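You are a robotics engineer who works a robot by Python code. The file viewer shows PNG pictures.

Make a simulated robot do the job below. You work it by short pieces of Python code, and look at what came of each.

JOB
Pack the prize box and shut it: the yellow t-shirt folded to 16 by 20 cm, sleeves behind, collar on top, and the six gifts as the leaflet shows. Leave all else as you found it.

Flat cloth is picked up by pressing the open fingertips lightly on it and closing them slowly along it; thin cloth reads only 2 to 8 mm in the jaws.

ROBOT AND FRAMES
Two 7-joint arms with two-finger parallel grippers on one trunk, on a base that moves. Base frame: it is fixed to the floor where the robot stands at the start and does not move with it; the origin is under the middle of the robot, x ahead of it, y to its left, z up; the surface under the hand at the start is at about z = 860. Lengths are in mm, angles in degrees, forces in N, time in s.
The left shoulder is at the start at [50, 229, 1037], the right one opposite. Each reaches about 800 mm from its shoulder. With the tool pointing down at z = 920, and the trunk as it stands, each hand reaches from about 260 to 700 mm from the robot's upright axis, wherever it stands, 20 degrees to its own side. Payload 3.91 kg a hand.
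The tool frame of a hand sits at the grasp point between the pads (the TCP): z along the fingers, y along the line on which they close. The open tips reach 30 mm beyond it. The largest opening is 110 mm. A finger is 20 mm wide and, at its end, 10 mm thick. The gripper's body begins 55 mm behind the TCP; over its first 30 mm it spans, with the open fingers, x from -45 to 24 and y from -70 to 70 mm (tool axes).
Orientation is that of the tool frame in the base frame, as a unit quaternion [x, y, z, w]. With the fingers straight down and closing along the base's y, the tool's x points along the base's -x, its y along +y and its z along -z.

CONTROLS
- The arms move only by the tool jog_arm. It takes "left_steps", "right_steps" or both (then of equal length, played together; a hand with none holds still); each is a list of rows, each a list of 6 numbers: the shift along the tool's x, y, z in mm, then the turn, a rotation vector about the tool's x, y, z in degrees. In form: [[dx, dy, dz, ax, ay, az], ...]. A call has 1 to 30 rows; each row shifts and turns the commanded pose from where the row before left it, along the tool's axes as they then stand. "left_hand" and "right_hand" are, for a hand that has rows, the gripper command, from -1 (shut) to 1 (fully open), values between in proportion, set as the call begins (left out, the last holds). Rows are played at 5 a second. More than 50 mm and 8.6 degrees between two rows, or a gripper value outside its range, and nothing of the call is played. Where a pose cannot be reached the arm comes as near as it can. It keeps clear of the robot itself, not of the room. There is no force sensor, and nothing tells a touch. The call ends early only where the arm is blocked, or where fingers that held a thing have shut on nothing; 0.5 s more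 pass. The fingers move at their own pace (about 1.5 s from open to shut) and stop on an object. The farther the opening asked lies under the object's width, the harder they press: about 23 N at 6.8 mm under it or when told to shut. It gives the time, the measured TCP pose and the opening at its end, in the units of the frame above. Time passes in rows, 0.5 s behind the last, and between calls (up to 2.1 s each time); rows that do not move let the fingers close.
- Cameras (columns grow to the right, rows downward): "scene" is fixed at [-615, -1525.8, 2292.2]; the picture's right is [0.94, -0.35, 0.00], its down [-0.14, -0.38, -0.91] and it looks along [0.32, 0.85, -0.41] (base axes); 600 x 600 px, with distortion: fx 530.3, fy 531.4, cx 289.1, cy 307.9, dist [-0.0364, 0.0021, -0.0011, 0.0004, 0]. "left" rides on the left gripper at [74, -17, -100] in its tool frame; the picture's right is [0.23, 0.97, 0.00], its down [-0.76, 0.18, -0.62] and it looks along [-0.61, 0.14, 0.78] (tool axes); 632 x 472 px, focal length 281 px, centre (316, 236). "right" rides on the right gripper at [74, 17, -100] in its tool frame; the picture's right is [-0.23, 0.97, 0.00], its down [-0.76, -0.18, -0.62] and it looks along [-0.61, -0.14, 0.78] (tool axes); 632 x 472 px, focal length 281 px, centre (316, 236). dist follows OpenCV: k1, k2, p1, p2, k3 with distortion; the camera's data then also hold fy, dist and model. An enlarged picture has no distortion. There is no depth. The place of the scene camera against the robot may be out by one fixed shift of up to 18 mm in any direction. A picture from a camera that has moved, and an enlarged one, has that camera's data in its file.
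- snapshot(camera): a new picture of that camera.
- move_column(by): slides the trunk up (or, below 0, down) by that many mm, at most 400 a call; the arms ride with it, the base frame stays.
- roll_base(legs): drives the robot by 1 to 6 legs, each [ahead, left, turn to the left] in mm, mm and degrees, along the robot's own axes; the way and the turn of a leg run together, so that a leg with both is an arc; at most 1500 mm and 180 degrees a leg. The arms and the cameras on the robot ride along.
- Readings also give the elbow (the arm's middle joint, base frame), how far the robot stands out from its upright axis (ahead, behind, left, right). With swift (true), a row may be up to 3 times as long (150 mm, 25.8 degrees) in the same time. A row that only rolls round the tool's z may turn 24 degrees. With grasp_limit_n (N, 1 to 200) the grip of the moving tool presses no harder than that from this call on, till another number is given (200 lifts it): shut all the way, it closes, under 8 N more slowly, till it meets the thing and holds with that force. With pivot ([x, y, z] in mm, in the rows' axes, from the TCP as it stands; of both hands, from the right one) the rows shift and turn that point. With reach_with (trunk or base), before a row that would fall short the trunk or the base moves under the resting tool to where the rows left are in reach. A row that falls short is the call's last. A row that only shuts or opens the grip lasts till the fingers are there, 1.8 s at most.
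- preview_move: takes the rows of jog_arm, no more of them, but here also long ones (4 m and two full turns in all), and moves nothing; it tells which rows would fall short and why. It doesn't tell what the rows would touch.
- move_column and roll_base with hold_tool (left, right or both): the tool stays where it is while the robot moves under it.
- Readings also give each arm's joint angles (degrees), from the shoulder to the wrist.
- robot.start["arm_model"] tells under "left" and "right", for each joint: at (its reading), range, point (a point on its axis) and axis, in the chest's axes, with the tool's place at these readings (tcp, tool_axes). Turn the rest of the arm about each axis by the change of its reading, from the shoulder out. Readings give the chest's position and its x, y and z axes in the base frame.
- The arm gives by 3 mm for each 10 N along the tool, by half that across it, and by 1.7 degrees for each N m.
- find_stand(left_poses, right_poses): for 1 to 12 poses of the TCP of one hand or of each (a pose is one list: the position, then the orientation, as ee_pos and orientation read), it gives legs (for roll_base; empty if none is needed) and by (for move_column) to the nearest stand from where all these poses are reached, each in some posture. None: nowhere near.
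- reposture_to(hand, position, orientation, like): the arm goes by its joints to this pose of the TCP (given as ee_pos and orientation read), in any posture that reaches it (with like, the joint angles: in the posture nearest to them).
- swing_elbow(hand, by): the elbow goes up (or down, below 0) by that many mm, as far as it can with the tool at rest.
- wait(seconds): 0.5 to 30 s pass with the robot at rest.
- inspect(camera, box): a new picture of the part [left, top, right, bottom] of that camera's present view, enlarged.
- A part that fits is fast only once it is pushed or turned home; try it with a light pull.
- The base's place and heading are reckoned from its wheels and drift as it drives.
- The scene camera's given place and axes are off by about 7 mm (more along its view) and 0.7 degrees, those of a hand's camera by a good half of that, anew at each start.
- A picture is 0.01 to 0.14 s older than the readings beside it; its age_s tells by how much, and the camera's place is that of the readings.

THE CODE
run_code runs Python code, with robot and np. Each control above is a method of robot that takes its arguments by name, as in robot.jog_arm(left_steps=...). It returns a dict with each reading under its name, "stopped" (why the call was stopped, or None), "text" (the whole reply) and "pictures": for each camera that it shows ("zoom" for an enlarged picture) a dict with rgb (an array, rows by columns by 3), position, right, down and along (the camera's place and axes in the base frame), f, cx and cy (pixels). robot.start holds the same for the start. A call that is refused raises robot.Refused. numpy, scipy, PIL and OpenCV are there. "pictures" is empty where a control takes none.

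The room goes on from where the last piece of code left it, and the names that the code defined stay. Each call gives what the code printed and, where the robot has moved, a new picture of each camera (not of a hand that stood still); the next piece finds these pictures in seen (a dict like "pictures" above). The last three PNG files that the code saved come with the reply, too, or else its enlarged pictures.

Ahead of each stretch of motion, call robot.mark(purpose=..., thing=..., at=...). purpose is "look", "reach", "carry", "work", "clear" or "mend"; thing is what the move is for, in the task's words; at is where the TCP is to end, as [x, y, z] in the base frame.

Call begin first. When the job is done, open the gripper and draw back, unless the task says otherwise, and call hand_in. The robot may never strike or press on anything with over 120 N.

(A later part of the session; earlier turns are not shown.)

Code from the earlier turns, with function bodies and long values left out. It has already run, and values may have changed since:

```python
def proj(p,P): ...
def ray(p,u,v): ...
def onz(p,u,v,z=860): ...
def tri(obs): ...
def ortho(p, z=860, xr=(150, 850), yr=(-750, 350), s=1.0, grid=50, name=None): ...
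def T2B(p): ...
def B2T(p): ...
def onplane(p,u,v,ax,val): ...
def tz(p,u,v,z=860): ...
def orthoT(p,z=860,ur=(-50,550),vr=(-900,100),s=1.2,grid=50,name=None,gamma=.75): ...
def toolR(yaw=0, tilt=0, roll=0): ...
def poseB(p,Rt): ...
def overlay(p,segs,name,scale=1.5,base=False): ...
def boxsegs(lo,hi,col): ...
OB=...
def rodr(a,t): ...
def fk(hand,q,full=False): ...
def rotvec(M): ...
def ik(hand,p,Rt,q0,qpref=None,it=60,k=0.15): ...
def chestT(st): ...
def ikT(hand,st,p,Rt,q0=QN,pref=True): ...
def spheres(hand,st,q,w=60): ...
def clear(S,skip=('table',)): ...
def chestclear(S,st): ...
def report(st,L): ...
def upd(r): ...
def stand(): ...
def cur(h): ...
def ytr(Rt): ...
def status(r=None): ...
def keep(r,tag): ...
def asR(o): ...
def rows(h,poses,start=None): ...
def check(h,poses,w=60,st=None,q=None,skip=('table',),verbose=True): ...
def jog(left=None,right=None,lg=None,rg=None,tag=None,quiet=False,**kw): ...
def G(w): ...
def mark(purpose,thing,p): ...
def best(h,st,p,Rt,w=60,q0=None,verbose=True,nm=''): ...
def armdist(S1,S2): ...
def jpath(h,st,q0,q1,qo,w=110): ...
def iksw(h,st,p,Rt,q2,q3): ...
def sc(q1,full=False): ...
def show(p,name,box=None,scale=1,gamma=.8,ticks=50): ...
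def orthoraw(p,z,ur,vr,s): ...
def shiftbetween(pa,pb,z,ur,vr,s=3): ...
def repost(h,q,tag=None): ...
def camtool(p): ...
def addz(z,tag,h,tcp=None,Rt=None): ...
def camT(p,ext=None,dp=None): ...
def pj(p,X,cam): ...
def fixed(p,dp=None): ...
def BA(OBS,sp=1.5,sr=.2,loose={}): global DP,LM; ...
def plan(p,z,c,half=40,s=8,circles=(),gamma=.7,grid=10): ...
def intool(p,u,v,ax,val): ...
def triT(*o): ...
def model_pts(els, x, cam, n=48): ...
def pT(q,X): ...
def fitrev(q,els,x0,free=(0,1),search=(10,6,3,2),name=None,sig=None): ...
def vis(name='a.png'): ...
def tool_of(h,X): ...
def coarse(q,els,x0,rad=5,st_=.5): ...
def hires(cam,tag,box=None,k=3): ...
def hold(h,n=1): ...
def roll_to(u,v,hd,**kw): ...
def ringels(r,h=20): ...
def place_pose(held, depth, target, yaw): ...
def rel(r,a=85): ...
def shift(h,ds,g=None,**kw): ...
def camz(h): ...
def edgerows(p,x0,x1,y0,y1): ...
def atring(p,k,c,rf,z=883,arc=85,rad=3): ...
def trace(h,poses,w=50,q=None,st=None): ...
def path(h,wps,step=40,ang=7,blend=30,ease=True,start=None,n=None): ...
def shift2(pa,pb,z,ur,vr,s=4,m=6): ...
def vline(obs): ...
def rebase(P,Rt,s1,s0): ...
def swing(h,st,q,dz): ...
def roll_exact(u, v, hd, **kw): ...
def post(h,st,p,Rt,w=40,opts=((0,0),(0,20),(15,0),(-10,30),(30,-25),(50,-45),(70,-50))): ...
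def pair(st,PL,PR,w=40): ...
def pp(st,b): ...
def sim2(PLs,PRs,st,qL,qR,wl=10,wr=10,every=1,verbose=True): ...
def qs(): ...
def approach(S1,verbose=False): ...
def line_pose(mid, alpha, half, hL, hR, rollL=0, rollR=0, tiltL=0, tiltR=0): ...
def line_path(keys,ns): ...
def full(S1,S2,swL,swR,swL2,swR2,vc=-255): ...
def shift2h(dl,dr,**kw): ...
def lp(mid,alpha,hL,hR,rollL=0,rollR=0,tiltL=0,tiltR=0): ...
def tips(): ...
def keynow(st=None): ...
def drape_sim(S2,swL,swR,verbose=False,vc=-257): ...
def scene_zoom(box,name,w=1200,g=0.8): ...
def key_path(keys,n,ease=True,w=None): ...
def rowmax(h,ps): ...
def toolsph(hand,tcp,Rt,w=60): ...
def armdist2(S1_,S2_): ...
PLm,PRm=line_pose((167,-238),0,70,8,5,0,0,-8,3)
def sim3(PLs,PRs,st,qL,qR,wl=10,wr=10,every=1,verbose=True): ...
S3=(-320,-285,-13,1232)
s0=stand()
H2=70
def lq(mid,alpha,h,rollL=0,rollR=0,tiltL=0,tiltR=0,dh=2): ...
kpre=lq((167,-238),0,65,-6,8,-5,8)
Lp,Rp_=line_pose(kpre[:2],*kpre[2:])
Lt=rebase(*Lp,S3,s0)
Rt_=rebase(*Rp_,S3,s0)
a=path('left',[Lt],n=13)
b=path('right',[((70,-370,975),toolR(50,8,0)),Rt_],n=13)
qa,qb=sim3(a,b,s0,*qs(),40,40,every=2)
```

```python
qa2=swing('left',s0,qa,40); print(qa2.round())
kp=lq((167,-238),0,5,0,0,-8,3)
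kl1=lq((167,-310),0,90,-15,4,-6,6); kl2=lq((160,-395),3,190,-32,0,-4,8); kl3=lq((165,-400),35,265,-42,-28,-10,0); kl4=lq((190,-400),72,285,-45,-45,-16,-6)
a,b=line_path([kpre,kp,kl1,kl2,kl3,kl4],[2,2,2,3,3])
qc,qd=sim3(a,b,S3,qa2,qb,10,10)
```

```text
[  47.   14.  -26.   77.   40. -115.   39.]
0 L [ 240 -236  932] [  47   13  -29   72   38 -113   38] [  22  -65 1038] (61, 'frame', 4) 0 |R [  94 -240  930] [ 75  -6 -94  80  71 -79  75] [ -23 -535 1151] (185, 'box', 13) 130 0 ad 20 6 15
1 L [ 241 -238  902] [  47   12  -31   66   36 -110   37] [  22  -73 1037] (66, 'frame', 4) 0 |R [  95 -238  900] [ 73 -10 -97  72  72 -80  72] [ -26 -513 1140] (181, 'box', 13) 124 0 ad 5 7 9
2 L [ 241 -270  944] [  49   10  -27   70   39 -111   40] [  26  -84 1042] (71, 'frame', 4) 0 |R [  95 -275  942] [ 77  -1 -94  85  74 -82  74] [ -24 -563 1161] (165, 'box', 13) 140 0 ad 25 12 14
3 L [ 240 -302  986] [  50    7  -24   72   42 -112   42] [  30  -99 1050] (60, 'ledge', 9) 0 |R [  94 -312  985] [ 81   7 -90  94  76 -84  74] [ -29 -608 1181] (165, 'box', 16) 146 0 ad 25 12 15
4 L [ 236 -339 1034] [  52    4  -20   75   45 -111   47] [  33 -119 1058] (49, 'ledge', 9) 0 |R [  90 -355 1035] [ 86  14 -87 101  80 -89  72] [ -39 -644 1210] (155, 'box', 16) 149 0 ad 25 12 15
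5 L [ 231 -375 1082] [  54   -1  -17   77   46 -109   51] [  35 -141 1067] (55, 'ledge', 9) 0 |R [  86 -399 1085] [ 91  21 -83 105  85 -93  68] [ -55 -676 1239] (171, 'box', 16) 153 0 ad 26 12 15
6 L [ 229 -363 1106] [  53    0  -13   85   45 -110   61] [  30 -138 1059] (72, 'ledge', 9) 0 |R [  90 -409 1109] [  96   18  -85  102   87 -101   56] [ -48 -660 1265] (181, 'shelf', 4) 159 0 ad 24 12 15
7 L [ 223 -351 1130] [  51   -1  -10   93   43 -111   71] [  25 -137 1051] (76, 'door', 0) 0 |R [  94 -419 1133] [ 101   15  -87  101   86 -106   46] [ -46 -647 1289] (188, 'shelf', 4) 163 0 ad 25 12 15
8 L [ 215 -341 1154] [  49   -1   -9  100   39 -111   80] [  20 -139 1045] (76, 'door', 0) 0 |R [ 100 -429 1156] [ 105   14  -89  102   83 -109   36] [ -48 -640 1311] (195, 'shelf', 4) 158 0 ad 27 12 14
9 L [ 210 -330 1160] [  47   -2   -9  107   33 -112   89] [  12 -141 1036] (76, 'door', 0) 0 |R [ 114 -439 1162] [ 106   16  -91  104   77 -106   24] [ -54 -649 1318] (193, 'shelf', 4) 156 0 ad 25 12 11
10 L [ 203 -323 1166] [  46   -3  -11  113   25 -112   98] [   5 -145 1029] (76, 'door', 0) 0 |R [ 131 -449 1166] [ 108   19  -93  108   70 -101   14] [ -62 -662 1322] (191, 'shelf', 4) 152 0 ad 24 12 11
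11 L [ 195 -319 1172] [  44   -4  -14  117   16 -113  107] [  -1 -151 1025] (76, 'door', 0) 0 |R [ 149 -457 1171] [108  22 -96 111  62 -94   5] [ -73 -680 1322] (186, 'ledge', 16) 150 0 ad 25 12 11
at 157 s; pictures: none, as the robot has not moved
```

```python
OB0=dict(OB)
OB.pop('shelf')
OB['post']=([135,-865,0],[176,-818,1650]); OB['board']=([138,-1700,1203],[495,-820,1252]); OB['pink']=([138,-1700,0],[495,-822,975]); OB['bottles']=([150,-1700,1250],[495,-838,1650]); OB['post2']=([452,-865,0],[495,-818,1650]); OB['rackin']=([138,-1700,0],[495,-870,1650])
box_=OB.pop('box')
OB['boxF']=([204,-799,860],[210,-450,937]); OB['boxR']=([204,-801,860],[445,-795,937]); OB['gifts']=([210,-590,860],[445,-450,925])
def keyat(k,st_from,st_to):
    L,Rr=line_pose(k[:2],*k[2:]); m,_=rebase(np.array([k[0],k[1],0.]),np.eye(3),st_from,st_to)
    return (m[0],m[1],k[2]+st_to[2]-st_from[2])+tuple(k[3:])
for S4,sw in [((-250,-490,-8,1232),-230),((-240,-460,-12,1232),-230)]:
    qd2=swing('right',S3,qd,sw)
    for t in np.linspace(0,1,3):
        st=tuple(np.array(S3)*(1-t)+np.array(S4)*t); SL=spheres('left',st,qc,10); SR=spheres('right',st,qd2,10); print(clear(SL),clear(SR),SR[4,:3].round(),qd2.round(),chestclear(SR,st))
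    kc=keyat(kl4,S3,S4); print(np.round(kc))
    kd1=lq((390,-672),90,275,-50,-50,-20,-11); kd2=lq((420,-692),90,200,-48,-48,-22,-13); kd3=lq((330,-692),90,100,-25,-25,-22,-13); kd4=lq((243,-692),90,16,-3,-3,-22,-13)
    a,b=line_path([kc,kd1,kd2,kd3,kd4],[2,1,2,2]); _=sim3(a,b,S4,qc,qd2,10,10)
```

```text
(76, 'door', 0) (175, 'post', 4) [ -52. -668. 1201.] [  83.   19.  -69.  111.   41. -114.  -11.] 156
(104, 'ledge', 13) (83, 'post', 4) [  -0. -758. 1201.] [  83.   19.  -69.  111.   41. -114.  -11.] 156
(71, 'ledge', 13) (19, 'post', 4) [  51. -848. 1201.] [  83.   19.  -69.  111.   41. -114.  -11.] 156
[ 268. -560.   77.   70.  287.  285.  -45.  -45.  -16.   -6.]
0 L [ 317 -535 1166] [  48   -8  -19  103    8 -100  111] [  61 -354 1040] (26, 'ledge', 13) 0 |R [ 300 -679 1165] [ 82  27 -69 103  39 -97 -25] [  30 -887 1201] (8, 'post', 6) 198 0 ad 22 12 9
1 L [ 368 -592 1160] [ 53 -14 -22  85   1 -86 117] [  68 -384 1066] (27, 'ledge', 13) 0 |R [ 367 -736 1159] [ 82  31 -70  90  38 -80 -39] [  19 -904 1199] (-18, 'post', 6) 233 0 ad 18 12 9
2 L [ 399 -611 1086] [ 50 -13 -22  73   3 -72 117] [  60 -383 1054] (31, 'lid2', 16) 0 |R [ 398 -755 1085] [ 76  28 -73  80  34 -72 -40] [  22 -892 1172] (-34, 'post', 6) 224 0 ad 15 12 9
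3 L [ 358 -611 1039] [ 45 -15 -21  77   5 -81 119] [  41 -386 1034] (61, 'lid1', 16) 0 |R [ 358 -755 1038] [ 74  30 -74  83  41 -79 -42] [  14 -900 1161] (-24, 'post', 6) 227 0 ad 14 12 9
4 L [ 318 -611  992] [ 40 -16 -20  78   7 -88 121] [  21 -389 1017] (46, 'gifts', 19) 0 |R [ 318 -755  991] [ 71  31 -75  85  47 -84 -44] [   7 -903 1148] (-23, 'post', 7) 227 0 ad 14 12 9
5 L [ 280 -611  952] [ 36 -17 -19  78   9 -94 123] [   4 -392 1004] (20, 'gifts', 19) 0 |R [ 279 -755  951] [ 68  31 -76  85  53 -89 -45] [   2 -903 1136] (-23, 'post', 7) 225 0 ad 14 12 9
6 L [ 242 -611  911] [ 32 -18 -17  76  12 -98 124] [ -14 -395  993] (6, 'gifts', 17) 0 |R [ 241 -755  910] [ 65  31 -78  83  58 -93 -47] [  -2 -900 1121] (-21, 'post', 7) 221 0 ad 14 12 9
(76, 'door', 0) (175, 'post', 4) [ -52. -668. 1201.] [  83.   19.  -69.  111.   41. -114.  -11.] 156
(98, 'ledge', 13) (92, 'post', 4) [  -8. -753. 1201.] [  83.   19.  -69.  111.   41. -114.  -11.] 156
(58, 'ledge', 13) (35, 'post', 4) [  35. -838. 1201.] [  83.   19.  -69.  111.   41. -114.  -11.] 156
[ 272. -566.   73.   70.  287.  285.  -45.  -45.  -16.   -6.]
0 L [ 322 -538 1166] [  47   -8  -19  104    7 -101  113] [  79 -344 1038] (20, 'ledge', 13) 0 |R [ 300 -681 1165] [ 82  27 -69 102  39 -96 -27] [  13 -874 1201] (21, 'post', 6) 199 0 ad 22 12 9
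1 L [ 368 -592 1160] [ 52 -13 -22  87  -2 -88 120] [  83 -374 1062] (27, 'ledge', 13) 0 |R [ 367 -736 1159] [ 82  30 -69  88  39 -77 -42] [   3 -887 1199] (-9, 'post', 7) 230 0 ad 18 12 9
2 L [ 399 -611 1086] [ 49 -13 -22  76   0 -74 120] [  75 -370 1048] (31, 'lid2', 16) 0 |R [ 398 -755 1085] [ 77  27 -73  78  35 -69 -43] [   9 -872 1172] (-25, 'post', 6) 220 0 ad 15 12 9
3 L [ 358 -611 1039] [ 44 -14 -21  79   2 -83 122] [  54 -373 1029] (61, 'lid1', 16) 0 |R [ 358 -755 1038] [ 74  29 -74  81  42 -76 -45] [   0 -881 1162] (-16, 'post', 6) 224 0 ad 14 12 9
4 L [ 318 -611  992] [ 39 -16 -20  80   4 -89 124] [  34 -376 1012] (46, 'gifts', 19) 0 |R [ 318 -755  991] [ 72  30 -75  83  48 -82 -47] [  -7 -884 1149] (-15, 'post', 7) 224 0 ad 14 12 9
5 L [ 280 -611  952] [ 34 -17 -19  80   7 -94 126] [  15 -379 1000] (20, 'gifts', 19) 0 |R [ 279 -755  951] [ 69  30 -77  83  53 -87 -49] [ -12 -884 1138] (-15, 'post', 7) 222 0 ad 14 12 9
6 L [ 242 -611  911] [ 30 -18 -17  78  10 -97 127] [  -4 -381  989] (6, 'gifts', 17) 0 |R [ 241 -755  910] [ 66  30 -79  81  58 -92 -52] [ -16 -881 1123] (-14, 'post', 7) 218 0 ad 14 12 9
at 157 s; pictures: none, as the robot has not moved
```

```python
kl3=lq((170,-400),35,265,-48,-38,-10,0); kl4=lq((215,-400),74,285,-62,-66,-16,-6)
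a,b=line_path([kpre,kp,kl1,kl2,kl3,kl4],[2,2,2,3,4])
qc,qd=sim3(a,b,S3,qa2,qb,10,10,every=12)
for S4,sw in [((-255,-500,-8,1232),-260)]:
    qd2=swing('right',S3,qd,sw)
    for t in np.linspace(0,1,3):
        st=tuple(np.array(S3)*(1-t)+np.array(S4)*t); SL=spheres('left',st,qc,10); SR=spheres('right',st,qd2,10); print(clear(SL),clear(SR),SR[4,:3].round(),qd2.round(),chestclear(SR,st))
    kc=keyat(kl4,S3,S4); print(np.round(kc))
    kd1=lq((390,-672),90,275,-55,-55,-20,-11); kd2=lq((420,-692),90,200,-48,-48,-22,-13); kd3=lq((330,-692),90,100,-25,-25,-22,-13); kd4=lq((243,-692),90,16,-5,-5,-22,-13)
    a,b=line_path([kc,kd1,kd2,kd3,kd4],[2,1,2,2]); _=sim3(a,b,S4,qc,qd2,10,10)
```

```text
0 L [ 240 -236  932] [  47   13  -29   72   38 -113   38] [  22  -65 1038] (61, 'frame', 4) 0 |R [  94 -240  930] [ 75  -6 -94  80  71 -79  75] [ -23 -535 1151] (184, 'boxF', 13) 130 0 ad 20 6 15
12 L [ 212 -318 1166] [ 33  -5 -14 123   8 -93  99] [ -45 -144  985] (76, 'door', 0) 0 |R [ 170 -457 1162] [ 112   19 -110  116   40  -91   20] [ -69 -663 1338] (165, 'ledge', 16) 137 0 ad 29 12 11
(76, 'door', 0) (165, 'ledge', 16) [ -76. -629. 1078.] [  58.   13.  -57.  116.   -5. -108.  -32.] 131
(103, 'ledge', 16) (123, 'post', 4) [ -29. -725. 1078.] [  58.   13.  -57.  116.   -5. -108.  -32.] 131
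(81, 'ledge', 13) (52, 'post', 4) [  18. -821. 1078.] [  58.   13.  -57.  116.   -5. -108.  -32.] 131
[ 288. -568.   79.   70.  287.  285.  -62.  -66.  -16.   -6.]
0 L [ 322 -539 1162] [ 40 -10 -17 107   0 -88 104] [  27 -371 1012] (36, 'ledge', 13) 0 |R [ 307 -683 1160] [ 59  19 -49 107   7 -96 -40] [  12 -854 1091] (33, 'post', 6) 172 0 ad 24 12 9
1 L [ 367 -592 1158] [ 48 -16 -18  88  -5 -82 111] [  45 -405 1049] (30, 'ledge', 13) 0 |R [ 366 -736 1157] [ 63  21 -45  92  17 -86 -51] [  16 -870 1113] (-8, 'post', 6) 196 0 ad 18 12 9
2 L [ 399 -611 1086] [ 49 -17 -15  73  -1 -73 111] [  46 -406 1052] (31, 'lid2', 16) 0 |R [ 398 -755 1085] [ 62  19 -48  78  18 -79 -54] [  18 -856 1105] (-24, 'post', 6) 186 0 ad 15 12 9
3 L [ 358 -611 1039] [ 44 -18 -15  77   0 -82 113] [  26 -410 1033] (61, 'lid1', 16) 0 |R [ 358 -755 1038] [ 59  20 -48  82  23 -88 -56] [   6 -863 1090] (-17, 'post', 6) 186 0 ad 14 12 9
4 L [ 318 -611  992] [ 39 -19 -14  78   2 -89 115] [   6 -414 1017] (46, 'gifts', 19) 0 |R [ 318 -755  991] [ 55  21 -49  83  28 -95 -57] [  -5 -866 1075] (-8, 'post', 7) 183 0 ad 14 12 9
5 L [ 279 -611  952] [ 34 -20 -13  79   3 -94 117] [ -14 -417 1003] (20, 'gifts', 19) 0 |R [ 279 -755  951] [  52   22  -49   84   31 -101  -58] [ -16 -869 1060] (-9, 'post', 7) 179 0 ad 14 12 9
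6 L [ 241 -611  911] [ 29 -21 -12  79   5 -98 118] [ -33 -418  992] (6, 'gifts', 17) 0 |R [ 240 -755  910] [  48   22  -50   83   35 -105  -58] [ -28 -868 1046] (-7, 'post', 7) 174 0 ad 14 12 9
at 157 s; pictures: none, as the robot has not moved
```

```python
kl4=lq((225,-400),76,285,-66,-76,-16,-6)
a,b=line_path([kpre,kp,kl1,kl2,kl3,kl4],[2,2,2,3,4])
qc,qd=sim3(a,b,S3,qa2,qb,10,10,every=12)
for S4,sw in [((-260,-500,-14,1232),-330)]:
    qd2=swing('right',S3,qd,sw)
    for t in np.linspace(0,1,3):
        st=tuple(np.array(S3)*(1-t)+np.array(S4)*t); SL=spheres('left',st,qc,10); SR=spheres('right',st,qd2,10); print(clear(SL),clear(SR),SR[4,:3].round(),qd2.round(),chestclear(SR,st))
    kc=keyat(kl4,S3,S4); print(np.round(kc))
    kd1=lq((390,-672),90,275,-55,-60,-20,-11); kd2=lq((420,-692),90,200,-48,-50,-22,-13); kd3=lq((330,-692),90,100,-27,-30,-22,-13); kd4=lq((243,-692),90,16,-5,-8,-22,-13)
    a,b=line_path([kc,kd1,kd2,kd3,kd4],[2,1,2,2]); _=sim3(a,b,S4,qc,qd2,10,10)
```

```text
0 L [ 240 -236  932] [  47   13  -29   72   38 -113   38] [  22  -65 1038] (61, 'frame', 4) 0 |R [  94 -240  930] [ 75  -6 -94  80  71 -79  75] [ -23 -535 1151] (184, 'boxF', 13) 130 0 ad 20 6 15
12 L [ 218 -318 1164] [ 31  -5 -14 123   4 -87  98] [ -57 -145  977] (76, 'door', 0) 0 |R [ 181 -458 1157] [ 112   17 -118  117   28  -91   27] [ -63 -653 1339] (157, 'ledge', 16) 138 0 ad 32 12 13
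(76, 'door', 0) (157, 'ledge', 16) [-118. -586. 1008.] [ 41.   6. -47. 117. -26. -93. -45.] 98
(101, 'ledge', 16) (155, 'ledge', 16) [ -91. -695. 1008.] [ 41.   6. -47. 117. -26. -93. -45.] 98
(83, 'ledge', 13) (81, 'post', 12) [ -63. -804. 1008.] [ 41.   6. -47. 117. -26. -93. -45.] 98
[ 283. -624.   75.   70.  287.  285.  -66.  -76.  -16.   -6.]
0 L [ 322 -566 1161] [ 38  -9 -14 109  -2 -87 103] [  29 -393 1004] (43, 'ledge', 13) 0 |R [ 301 -710 1156] [ 48   7 -39 104 -10 -86 -52] [ -40 -815 1035] (38, 'post', 12) 120 0 ad 31 12 11
1 L [ 367 -592 1158] [ 46 -13 -13  94  -7 -84 109] [  50 -418 1038] (30, 'ledge', 13) 0 |R [ 364 -736 1155] [ 57   6 -35  87   4 -79 -62] [ -12 -819 1075] (3, 'board', 12) 141 0 ad 23 12 9
2 L [ 399 -611 1086] [ 46 -13 -10  80  -3 -76 109] [  50 -417 1037] (31, 'lid2', 16) 0 |R [ 398 -755 1084] [ 59   4 -36  70   6 -75 -65] [  -4 -808 1084] (8, 'post', 6) 138 0 ad 16 12 9
3 L [ 358 -611 1039] [ 40 -15 -10  84  -2 -84 111] [  26 -421 1017] (61, 'lid1', 16) 0 |R [ 356 -755 1037] [ 54   6 -37  75   9 -84 -66] [ -20 -815 1062] (13, 'post', 7) 133 0 ad 17 12 9
4 L [ 317 -611  992] [ 35 -17  -9  86  -1 -90 113] [   3 -424 1001] (46, 'gifts', 19) 0 |R [ 315 -755  990] [ 49   7 -38  79  11 -92 -67] [ -36 -819 1042] (13, 'post', 7) 126 0 ad 17 12 9
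5 L [ 279 -611  952] [ 31 -18  -7  86   1 -96 115] [ -16 -427  991] (20, 'gifts', 19) 0 |R [ 277 -755  951] [ 46   8 -38  79  14 -99 -69] [ -47 -819 1029] (15, 'post', 7) 120 0 ad 17 12 9
6 L [ 241 -611  911] [  27  -20   -6   85    3 -100  116] [ -35 -430  982] (6, 'gifts', 17) 0 |R [ 239 -755  910] [  43    8  -39   78   17 -105  -70] [ -58 -818 1018] (6, 'boxF', 20) 113 0 ad 17 12 9
at 157 s; pictures: none, as the robot has not moved
```

```python
kpre=lq((167,-238),0,65,-8,6,-3,8)
Lp,Rp_=line_pose(kpre[:2],*kpre[2:]); Lt=rebase(*Lp,S3,s0); Rt_=rebase(*Rp_,S3,s0)
a=path('left',[Lt],n=13); b=path('right',[((70,-365,972),toolR(50,8,0)),Rt_],n=13)
print(rowmax('left',a),rowmax('right',b))
mark('reach','yellow t-shirt',(241,-238,903))
r=jog(left=a,right=b,lg=G(42),rg=G(42))
qL,qR=qs()
for t in np.linspace(0,1,5):
    st=tuple(np.array(stand())*(1-t)+np.array(S3)*t); SL=spheres('left',st,qL,40); SR=spheres('right',st,qR,40); print(clear(SL),clear(SR),SL[4,:3].round(),armdist2(SL,SR))
```

```text
(np.float64(14.8), np.float64(6.9)) (np.float64(30.2), np.float64(6.9))
left [ 128.8 -194.7  960.5] ytr [18.4 -3.  -7.9] w 41.6 q [  46   16  -26   80   41 -113   40] elbow [-139.  -92. 1034.]
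right [  -6.1 -248.4  959.8] ytr [18.7  8.2  6.3] w 41.4 q [ 77  -4 -92  85  71 -80  78] elbow [ -15. -576. 1163.]
stand [-383.1 -424.8    5.9 1231. ] t 160.4
(95, 'door', 4) (219, 'post', 4) [-138.  -92. 1034.] (20, np.int64(12), np.int64(14))
(82, 'door', 4) (223, 'post', 4) [ -96.  -79. 1034.] (20, np.int64(12), np.int64(14))
(70, 'door', 4) (213, 'frame', 15) [ -55.  -67. 1035.] (20, np.int64(12), np.int64(14))
(61, 'door', 4) (202, 'boxF', 13) [ -17.  -58. 1035.] (20, np.int64(12), np.int64(14))
(53, 'door', 4) (194, 'boxF', 13) [  19.  -50. 1035.] (20, np.int64(12), np.int64(14))
at 160 s; pictures: scene, right, left
```

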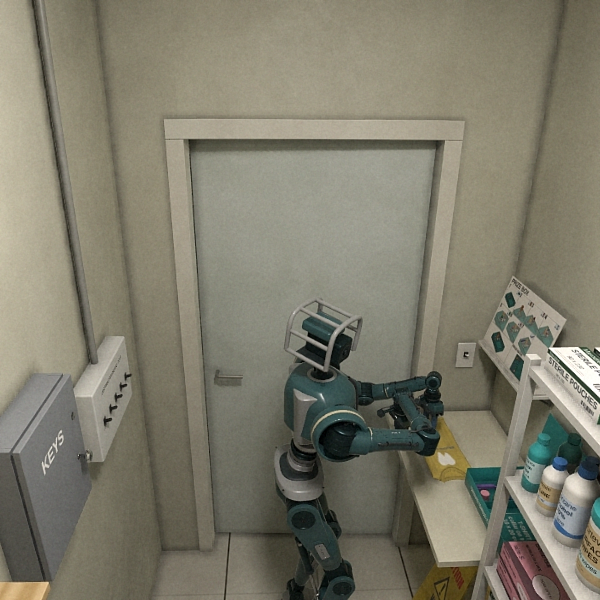

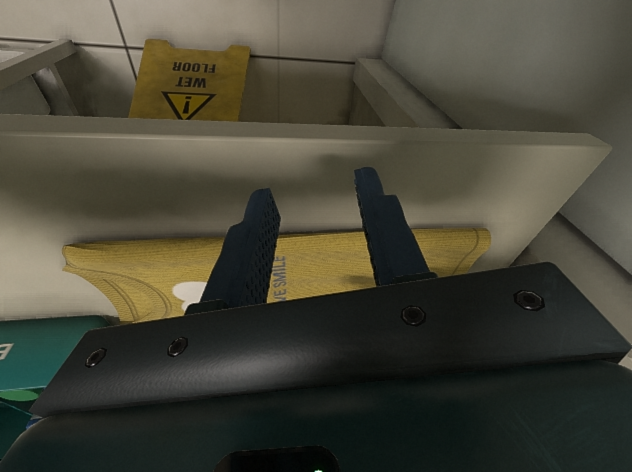

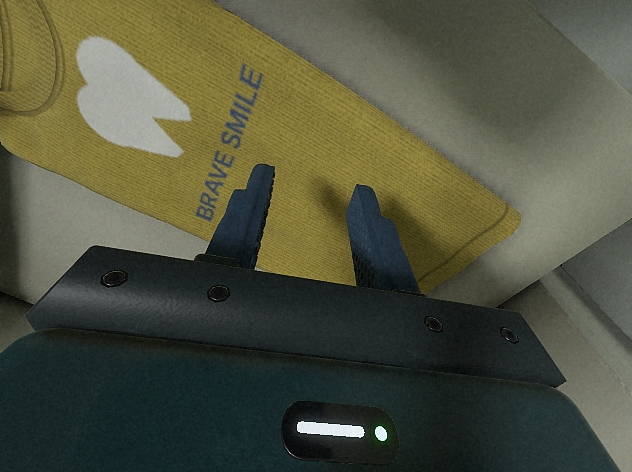

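```python
ln0=fixed(hires('left','ln0')); rn0=fixed(hires('right','rn0'))
roll_exact(-320,-288,-13)
ln=fixed(hires('left','ln')); rn=fixed(hires('right','rn'))
orthoT(rn,870,(40,300),(-480,-20),3,20,'a.png')
orthoT(ln,873,(40,300),(-480,-20),3,20,'b.png')
orthoT(ln0,873,(40,300),(-480,-20),3,20,'c.png');
```

```text
left [ 238.1 -233.4  961.3] ytr [-0.  -2.9 -7.8] w 41.6 q [  46   16  -26   80   41 -113   40] elbow [  18.  -51. 1034.]
right [  93.7 -241.1  959.8] ytr [0.2 8.2 6.3] w 41.4 q [ 77  -4 -92  86  71 -80  78] elbow [ -20. -549. 1163.]
stand [-320.5 -287.7  -12.7 1231.3] t 162.3
at 162 s; pictures: scene, right, left, a.png, b.png, c.png
```

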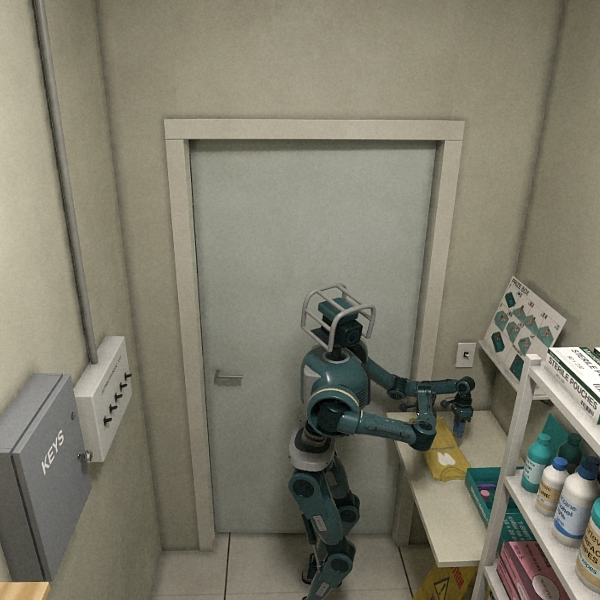

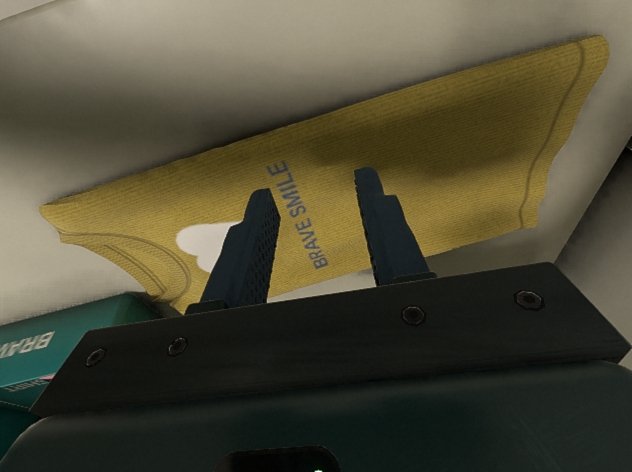

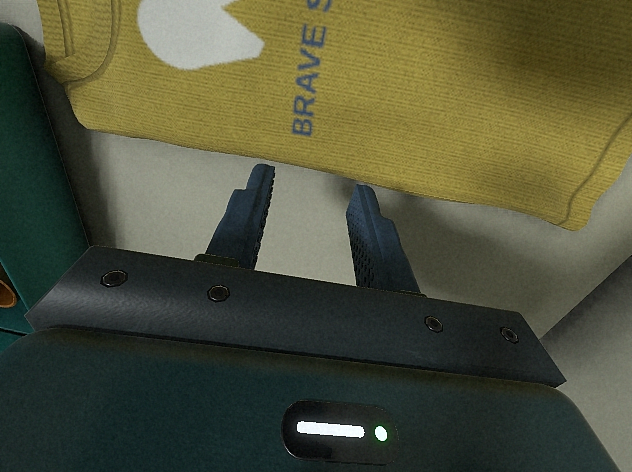

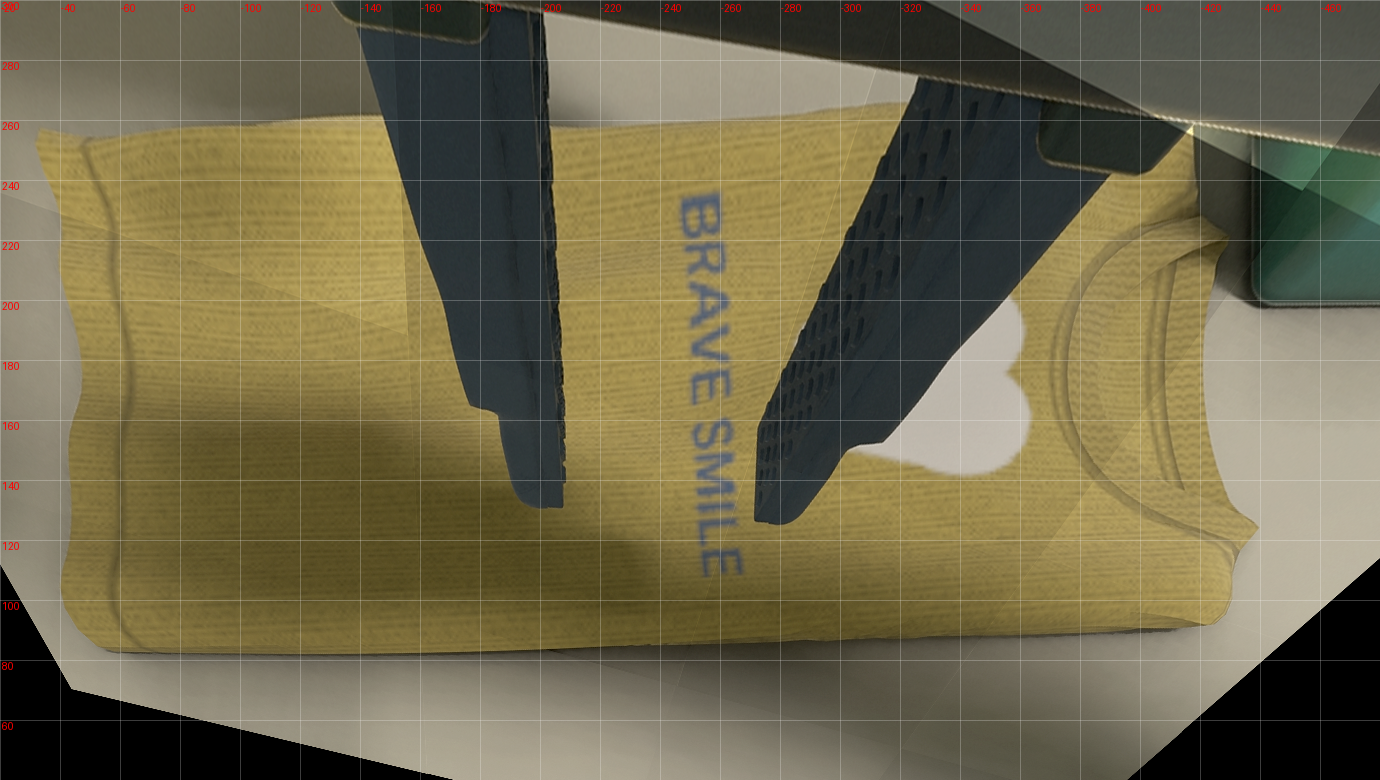

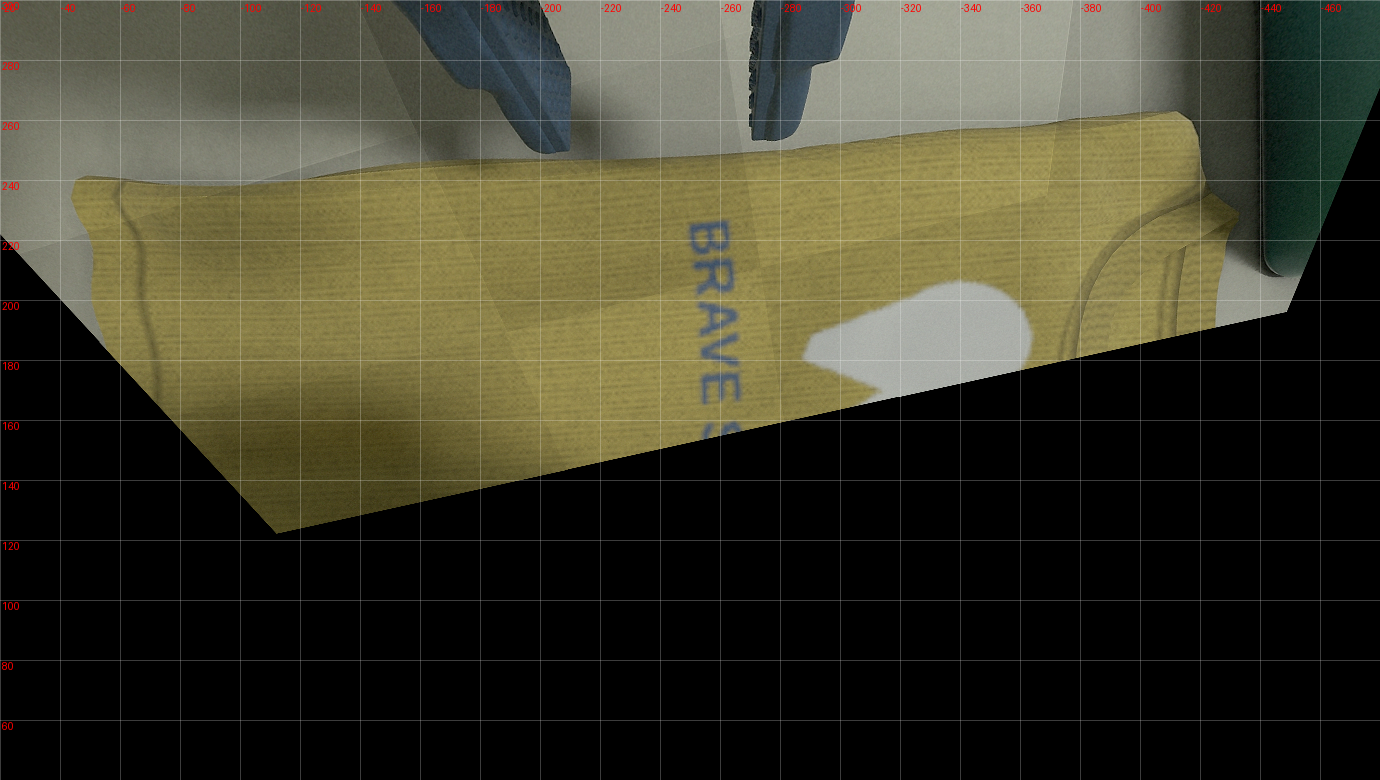

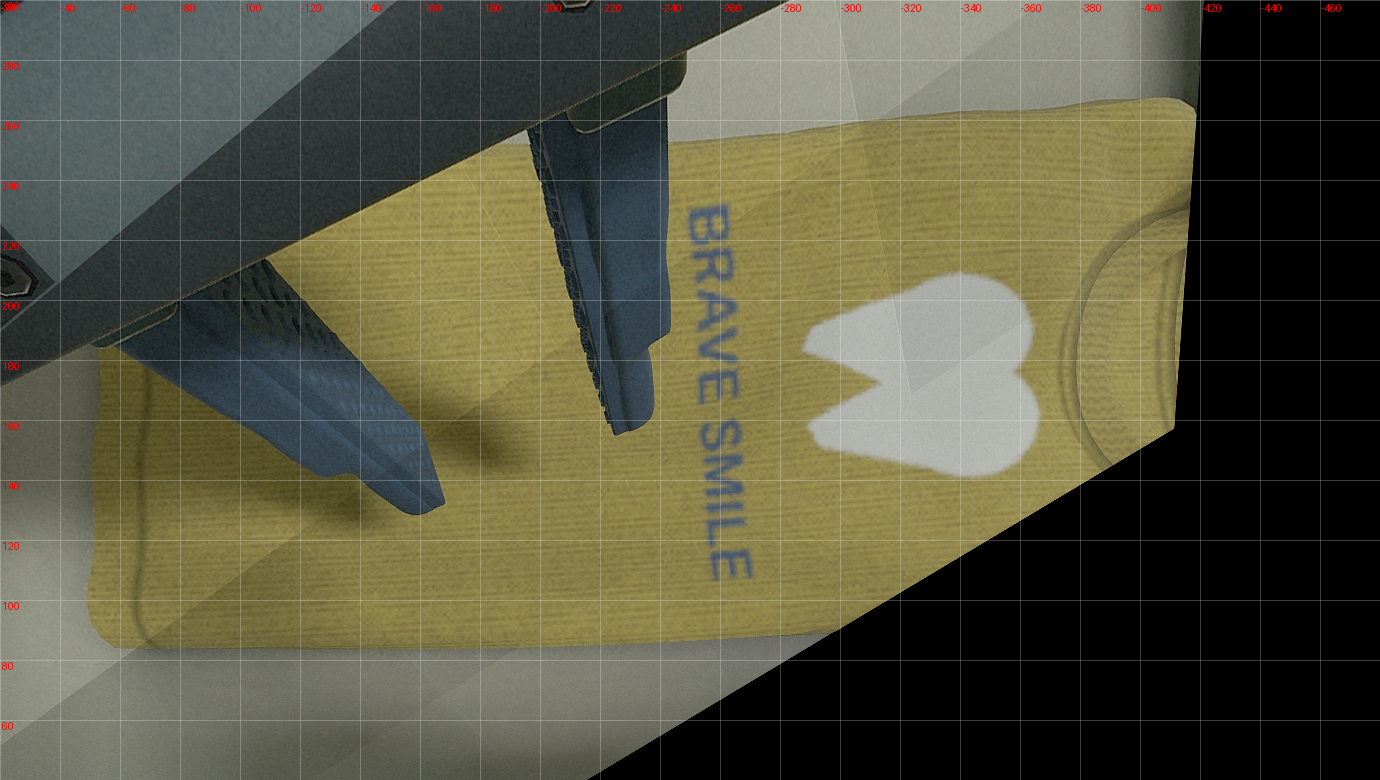

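```python
H2=67
kp=(166,-233,2.5,H2,3.0,-2.0,0,0,-9,4)
kn=keynow(); print(kn.round(1))
km=(166,-233,2.5,H2,25,22,0,0,-9,4)
a,b=key_path([kn,km,kp],7)
_=sim3(a,b,stand(),*qs(),40,40,every=3)
r=jog(left=a,right=b)
print(a[-1][0],b[-1][0])
lo=fixed(hires('left','lo')); ro=fixed(hires('right','ro'))
show(lo,'a.png',box=(500,250,1400,850),scale=1.3,ticks=50,gamma=.65); show(ro,'b.png',box=(500,250,1400,900),scale=1.3,ticks=50,gamma=.65)
```

```text
[ 167.3 -237.6    0.1   69.3   66.6   65.3   -7.8    6.3   -2.9    8.2]
0 L [ 238 -233  956] [  46   15  -27   78   40 -114   40] [  20  -54 1036] (57, 'frame', 4) 0 |R [  94 -240  954] [ 77  -5 -93  83  72 -80  76] [ -20 -543 1162] (193, 'boxF', 13) 129 0 ad 20 12 14
3 L [ 238 -230  918] [  48   13  -30   68   38 -113   40] [  22  -67 1039] (62, 'frame', 4) 0 |R [  97 -236  916] [ 75 -10 -96  74  72 -81  71] [ -23 -514 1149] (185, 'boxF', 13) 127 0 ad 11 7 9
6 L [ 238 -230  898] [  46   13  -31   66   37 -110   39] [  18  -68 1034] (66, 'frame', 4) 0 |R [  97 -236  893] [ 72 -10 -98  72  71 -79  70] [ -26 -511 1137] (180, 'boxF', 13) 123 0 ad 8 7 9
left [ 237.6 -229.2  899.6] ytr [ 2.6 -8.9 -0.3] w 41.6 q [  50   18  -41   67   48 -106   44] elbow [  29.  -46. 1050.]
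right [  96.9 -235.5  896.9] ytr [2.6 4.1 0.2] w 41.4 q [ 72 -10 -98  72  71 -79  70] elbow [ -26. -511. 1139.]
stand [-320.5 -287.2  -12.7 1231.5] t 164.1
[ 237.62 -229.87  897.63] [  96.97 -236.01  892.93]
at 164 s; pictures: scene, right, left, a.png, b.png
```

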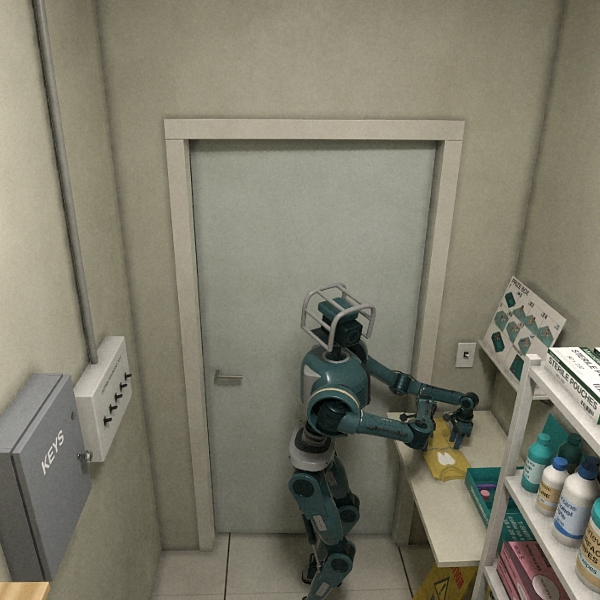

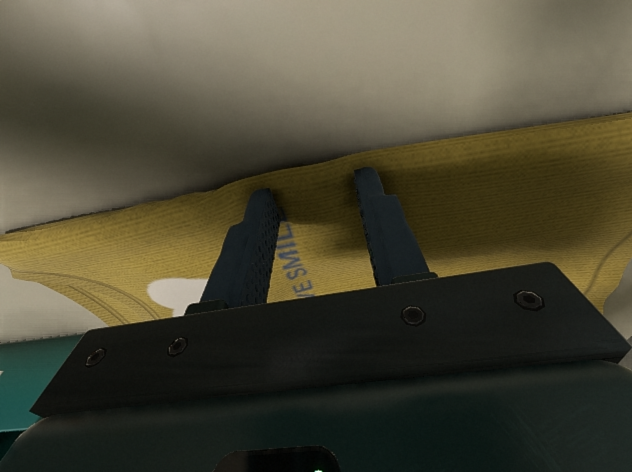

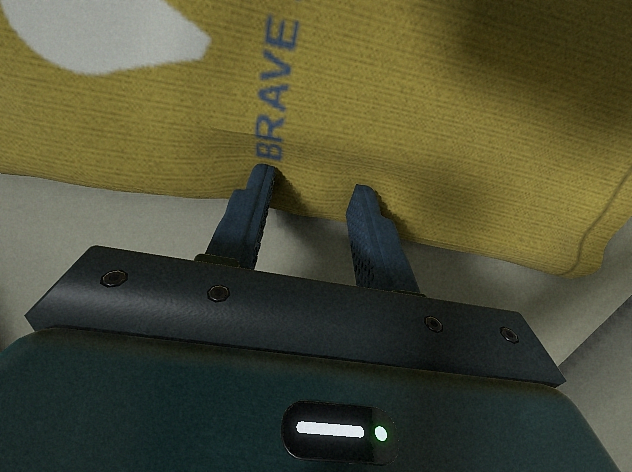

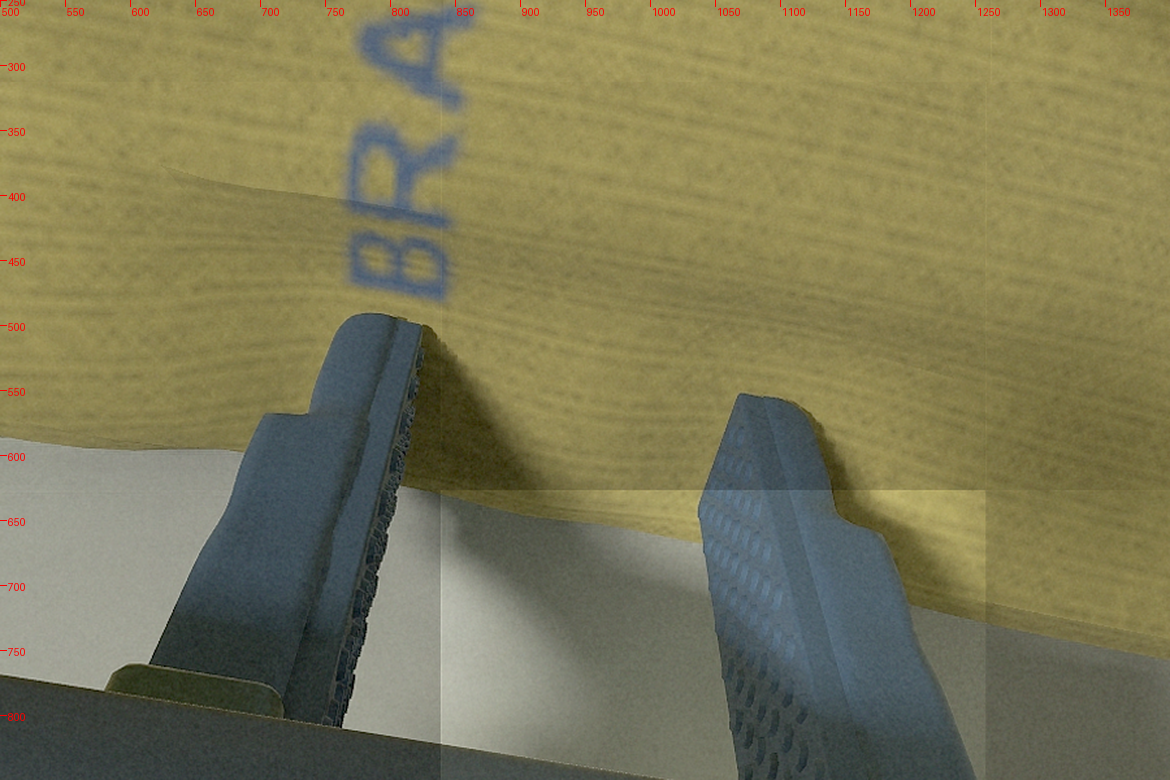

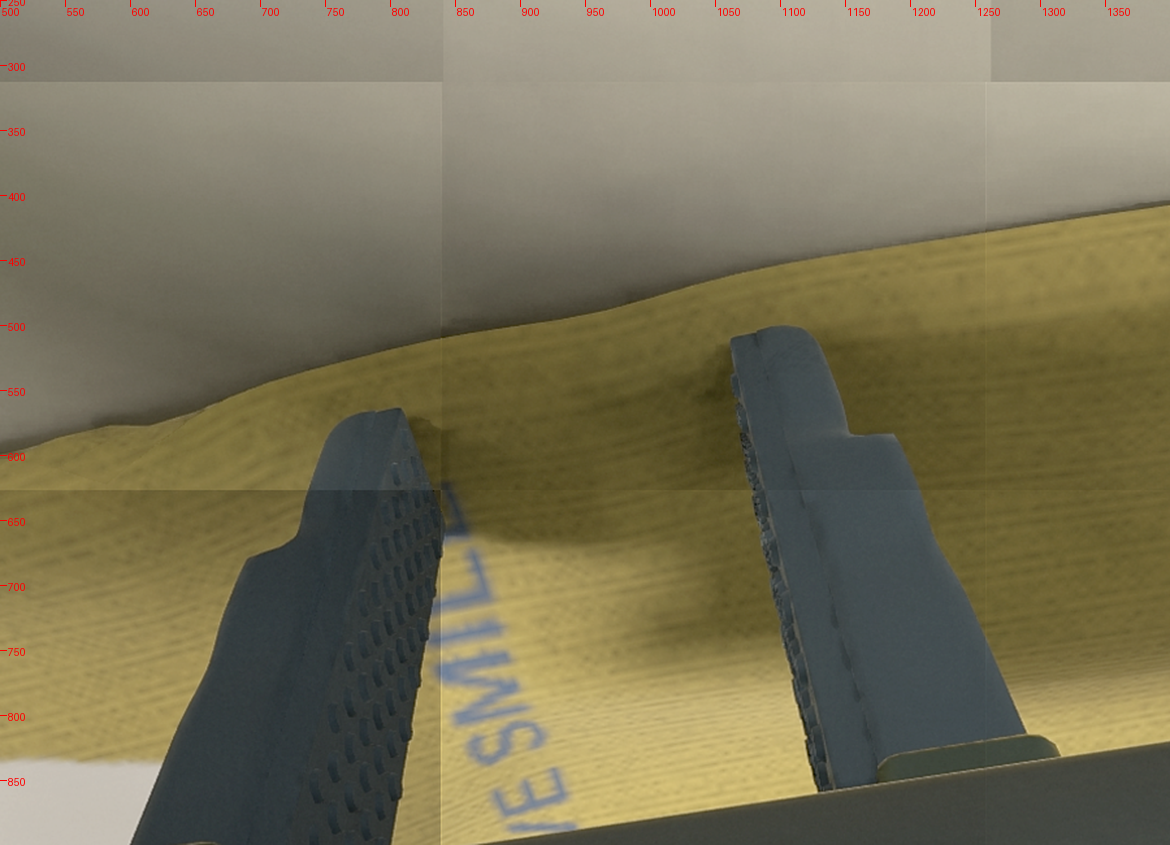

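```python
mark('work','yellow t-shirt',(237,-230,900))
r=shift2h([(0,0,0)]*10,[(0,0,1.7)]+[(0,0,0)]*9,lg=-1,rg=-1,grasp_limit_n=7)
lp_=fixed(hires('left','lp')); rp_=fixed(hires('right','rp'))
show(lp_,'a.png',box=(400,100,1500,850),scale=1.2,ticks=50,gamma=.65); show(rp_,'b.png',box=(400,250,1500,900),scale=1.2,ticks=50,gamma=.6)
scene_zoom((400,395,500,495),'c.png');
```

```text
left [ 238.  -229.5  899.3] ytr [ 2.6 -8.8 -0.3] w 8.3 q [  50   18  -41   67   48 -106   44] elbow [  31.  -47. 1050.]
right [  96.7 -235.5  897.4] ytr [2.7 4.3 0.1] w 12.4 q [ 72 -10 -97  72  71 -80  70] elbow [ -25. -512. 1138.]
stand [-320.6 -287.1  -12.7 1231.3] t 166.9
at 167 s; pictures: scene, right, left, a.png, b.png, c.png
```

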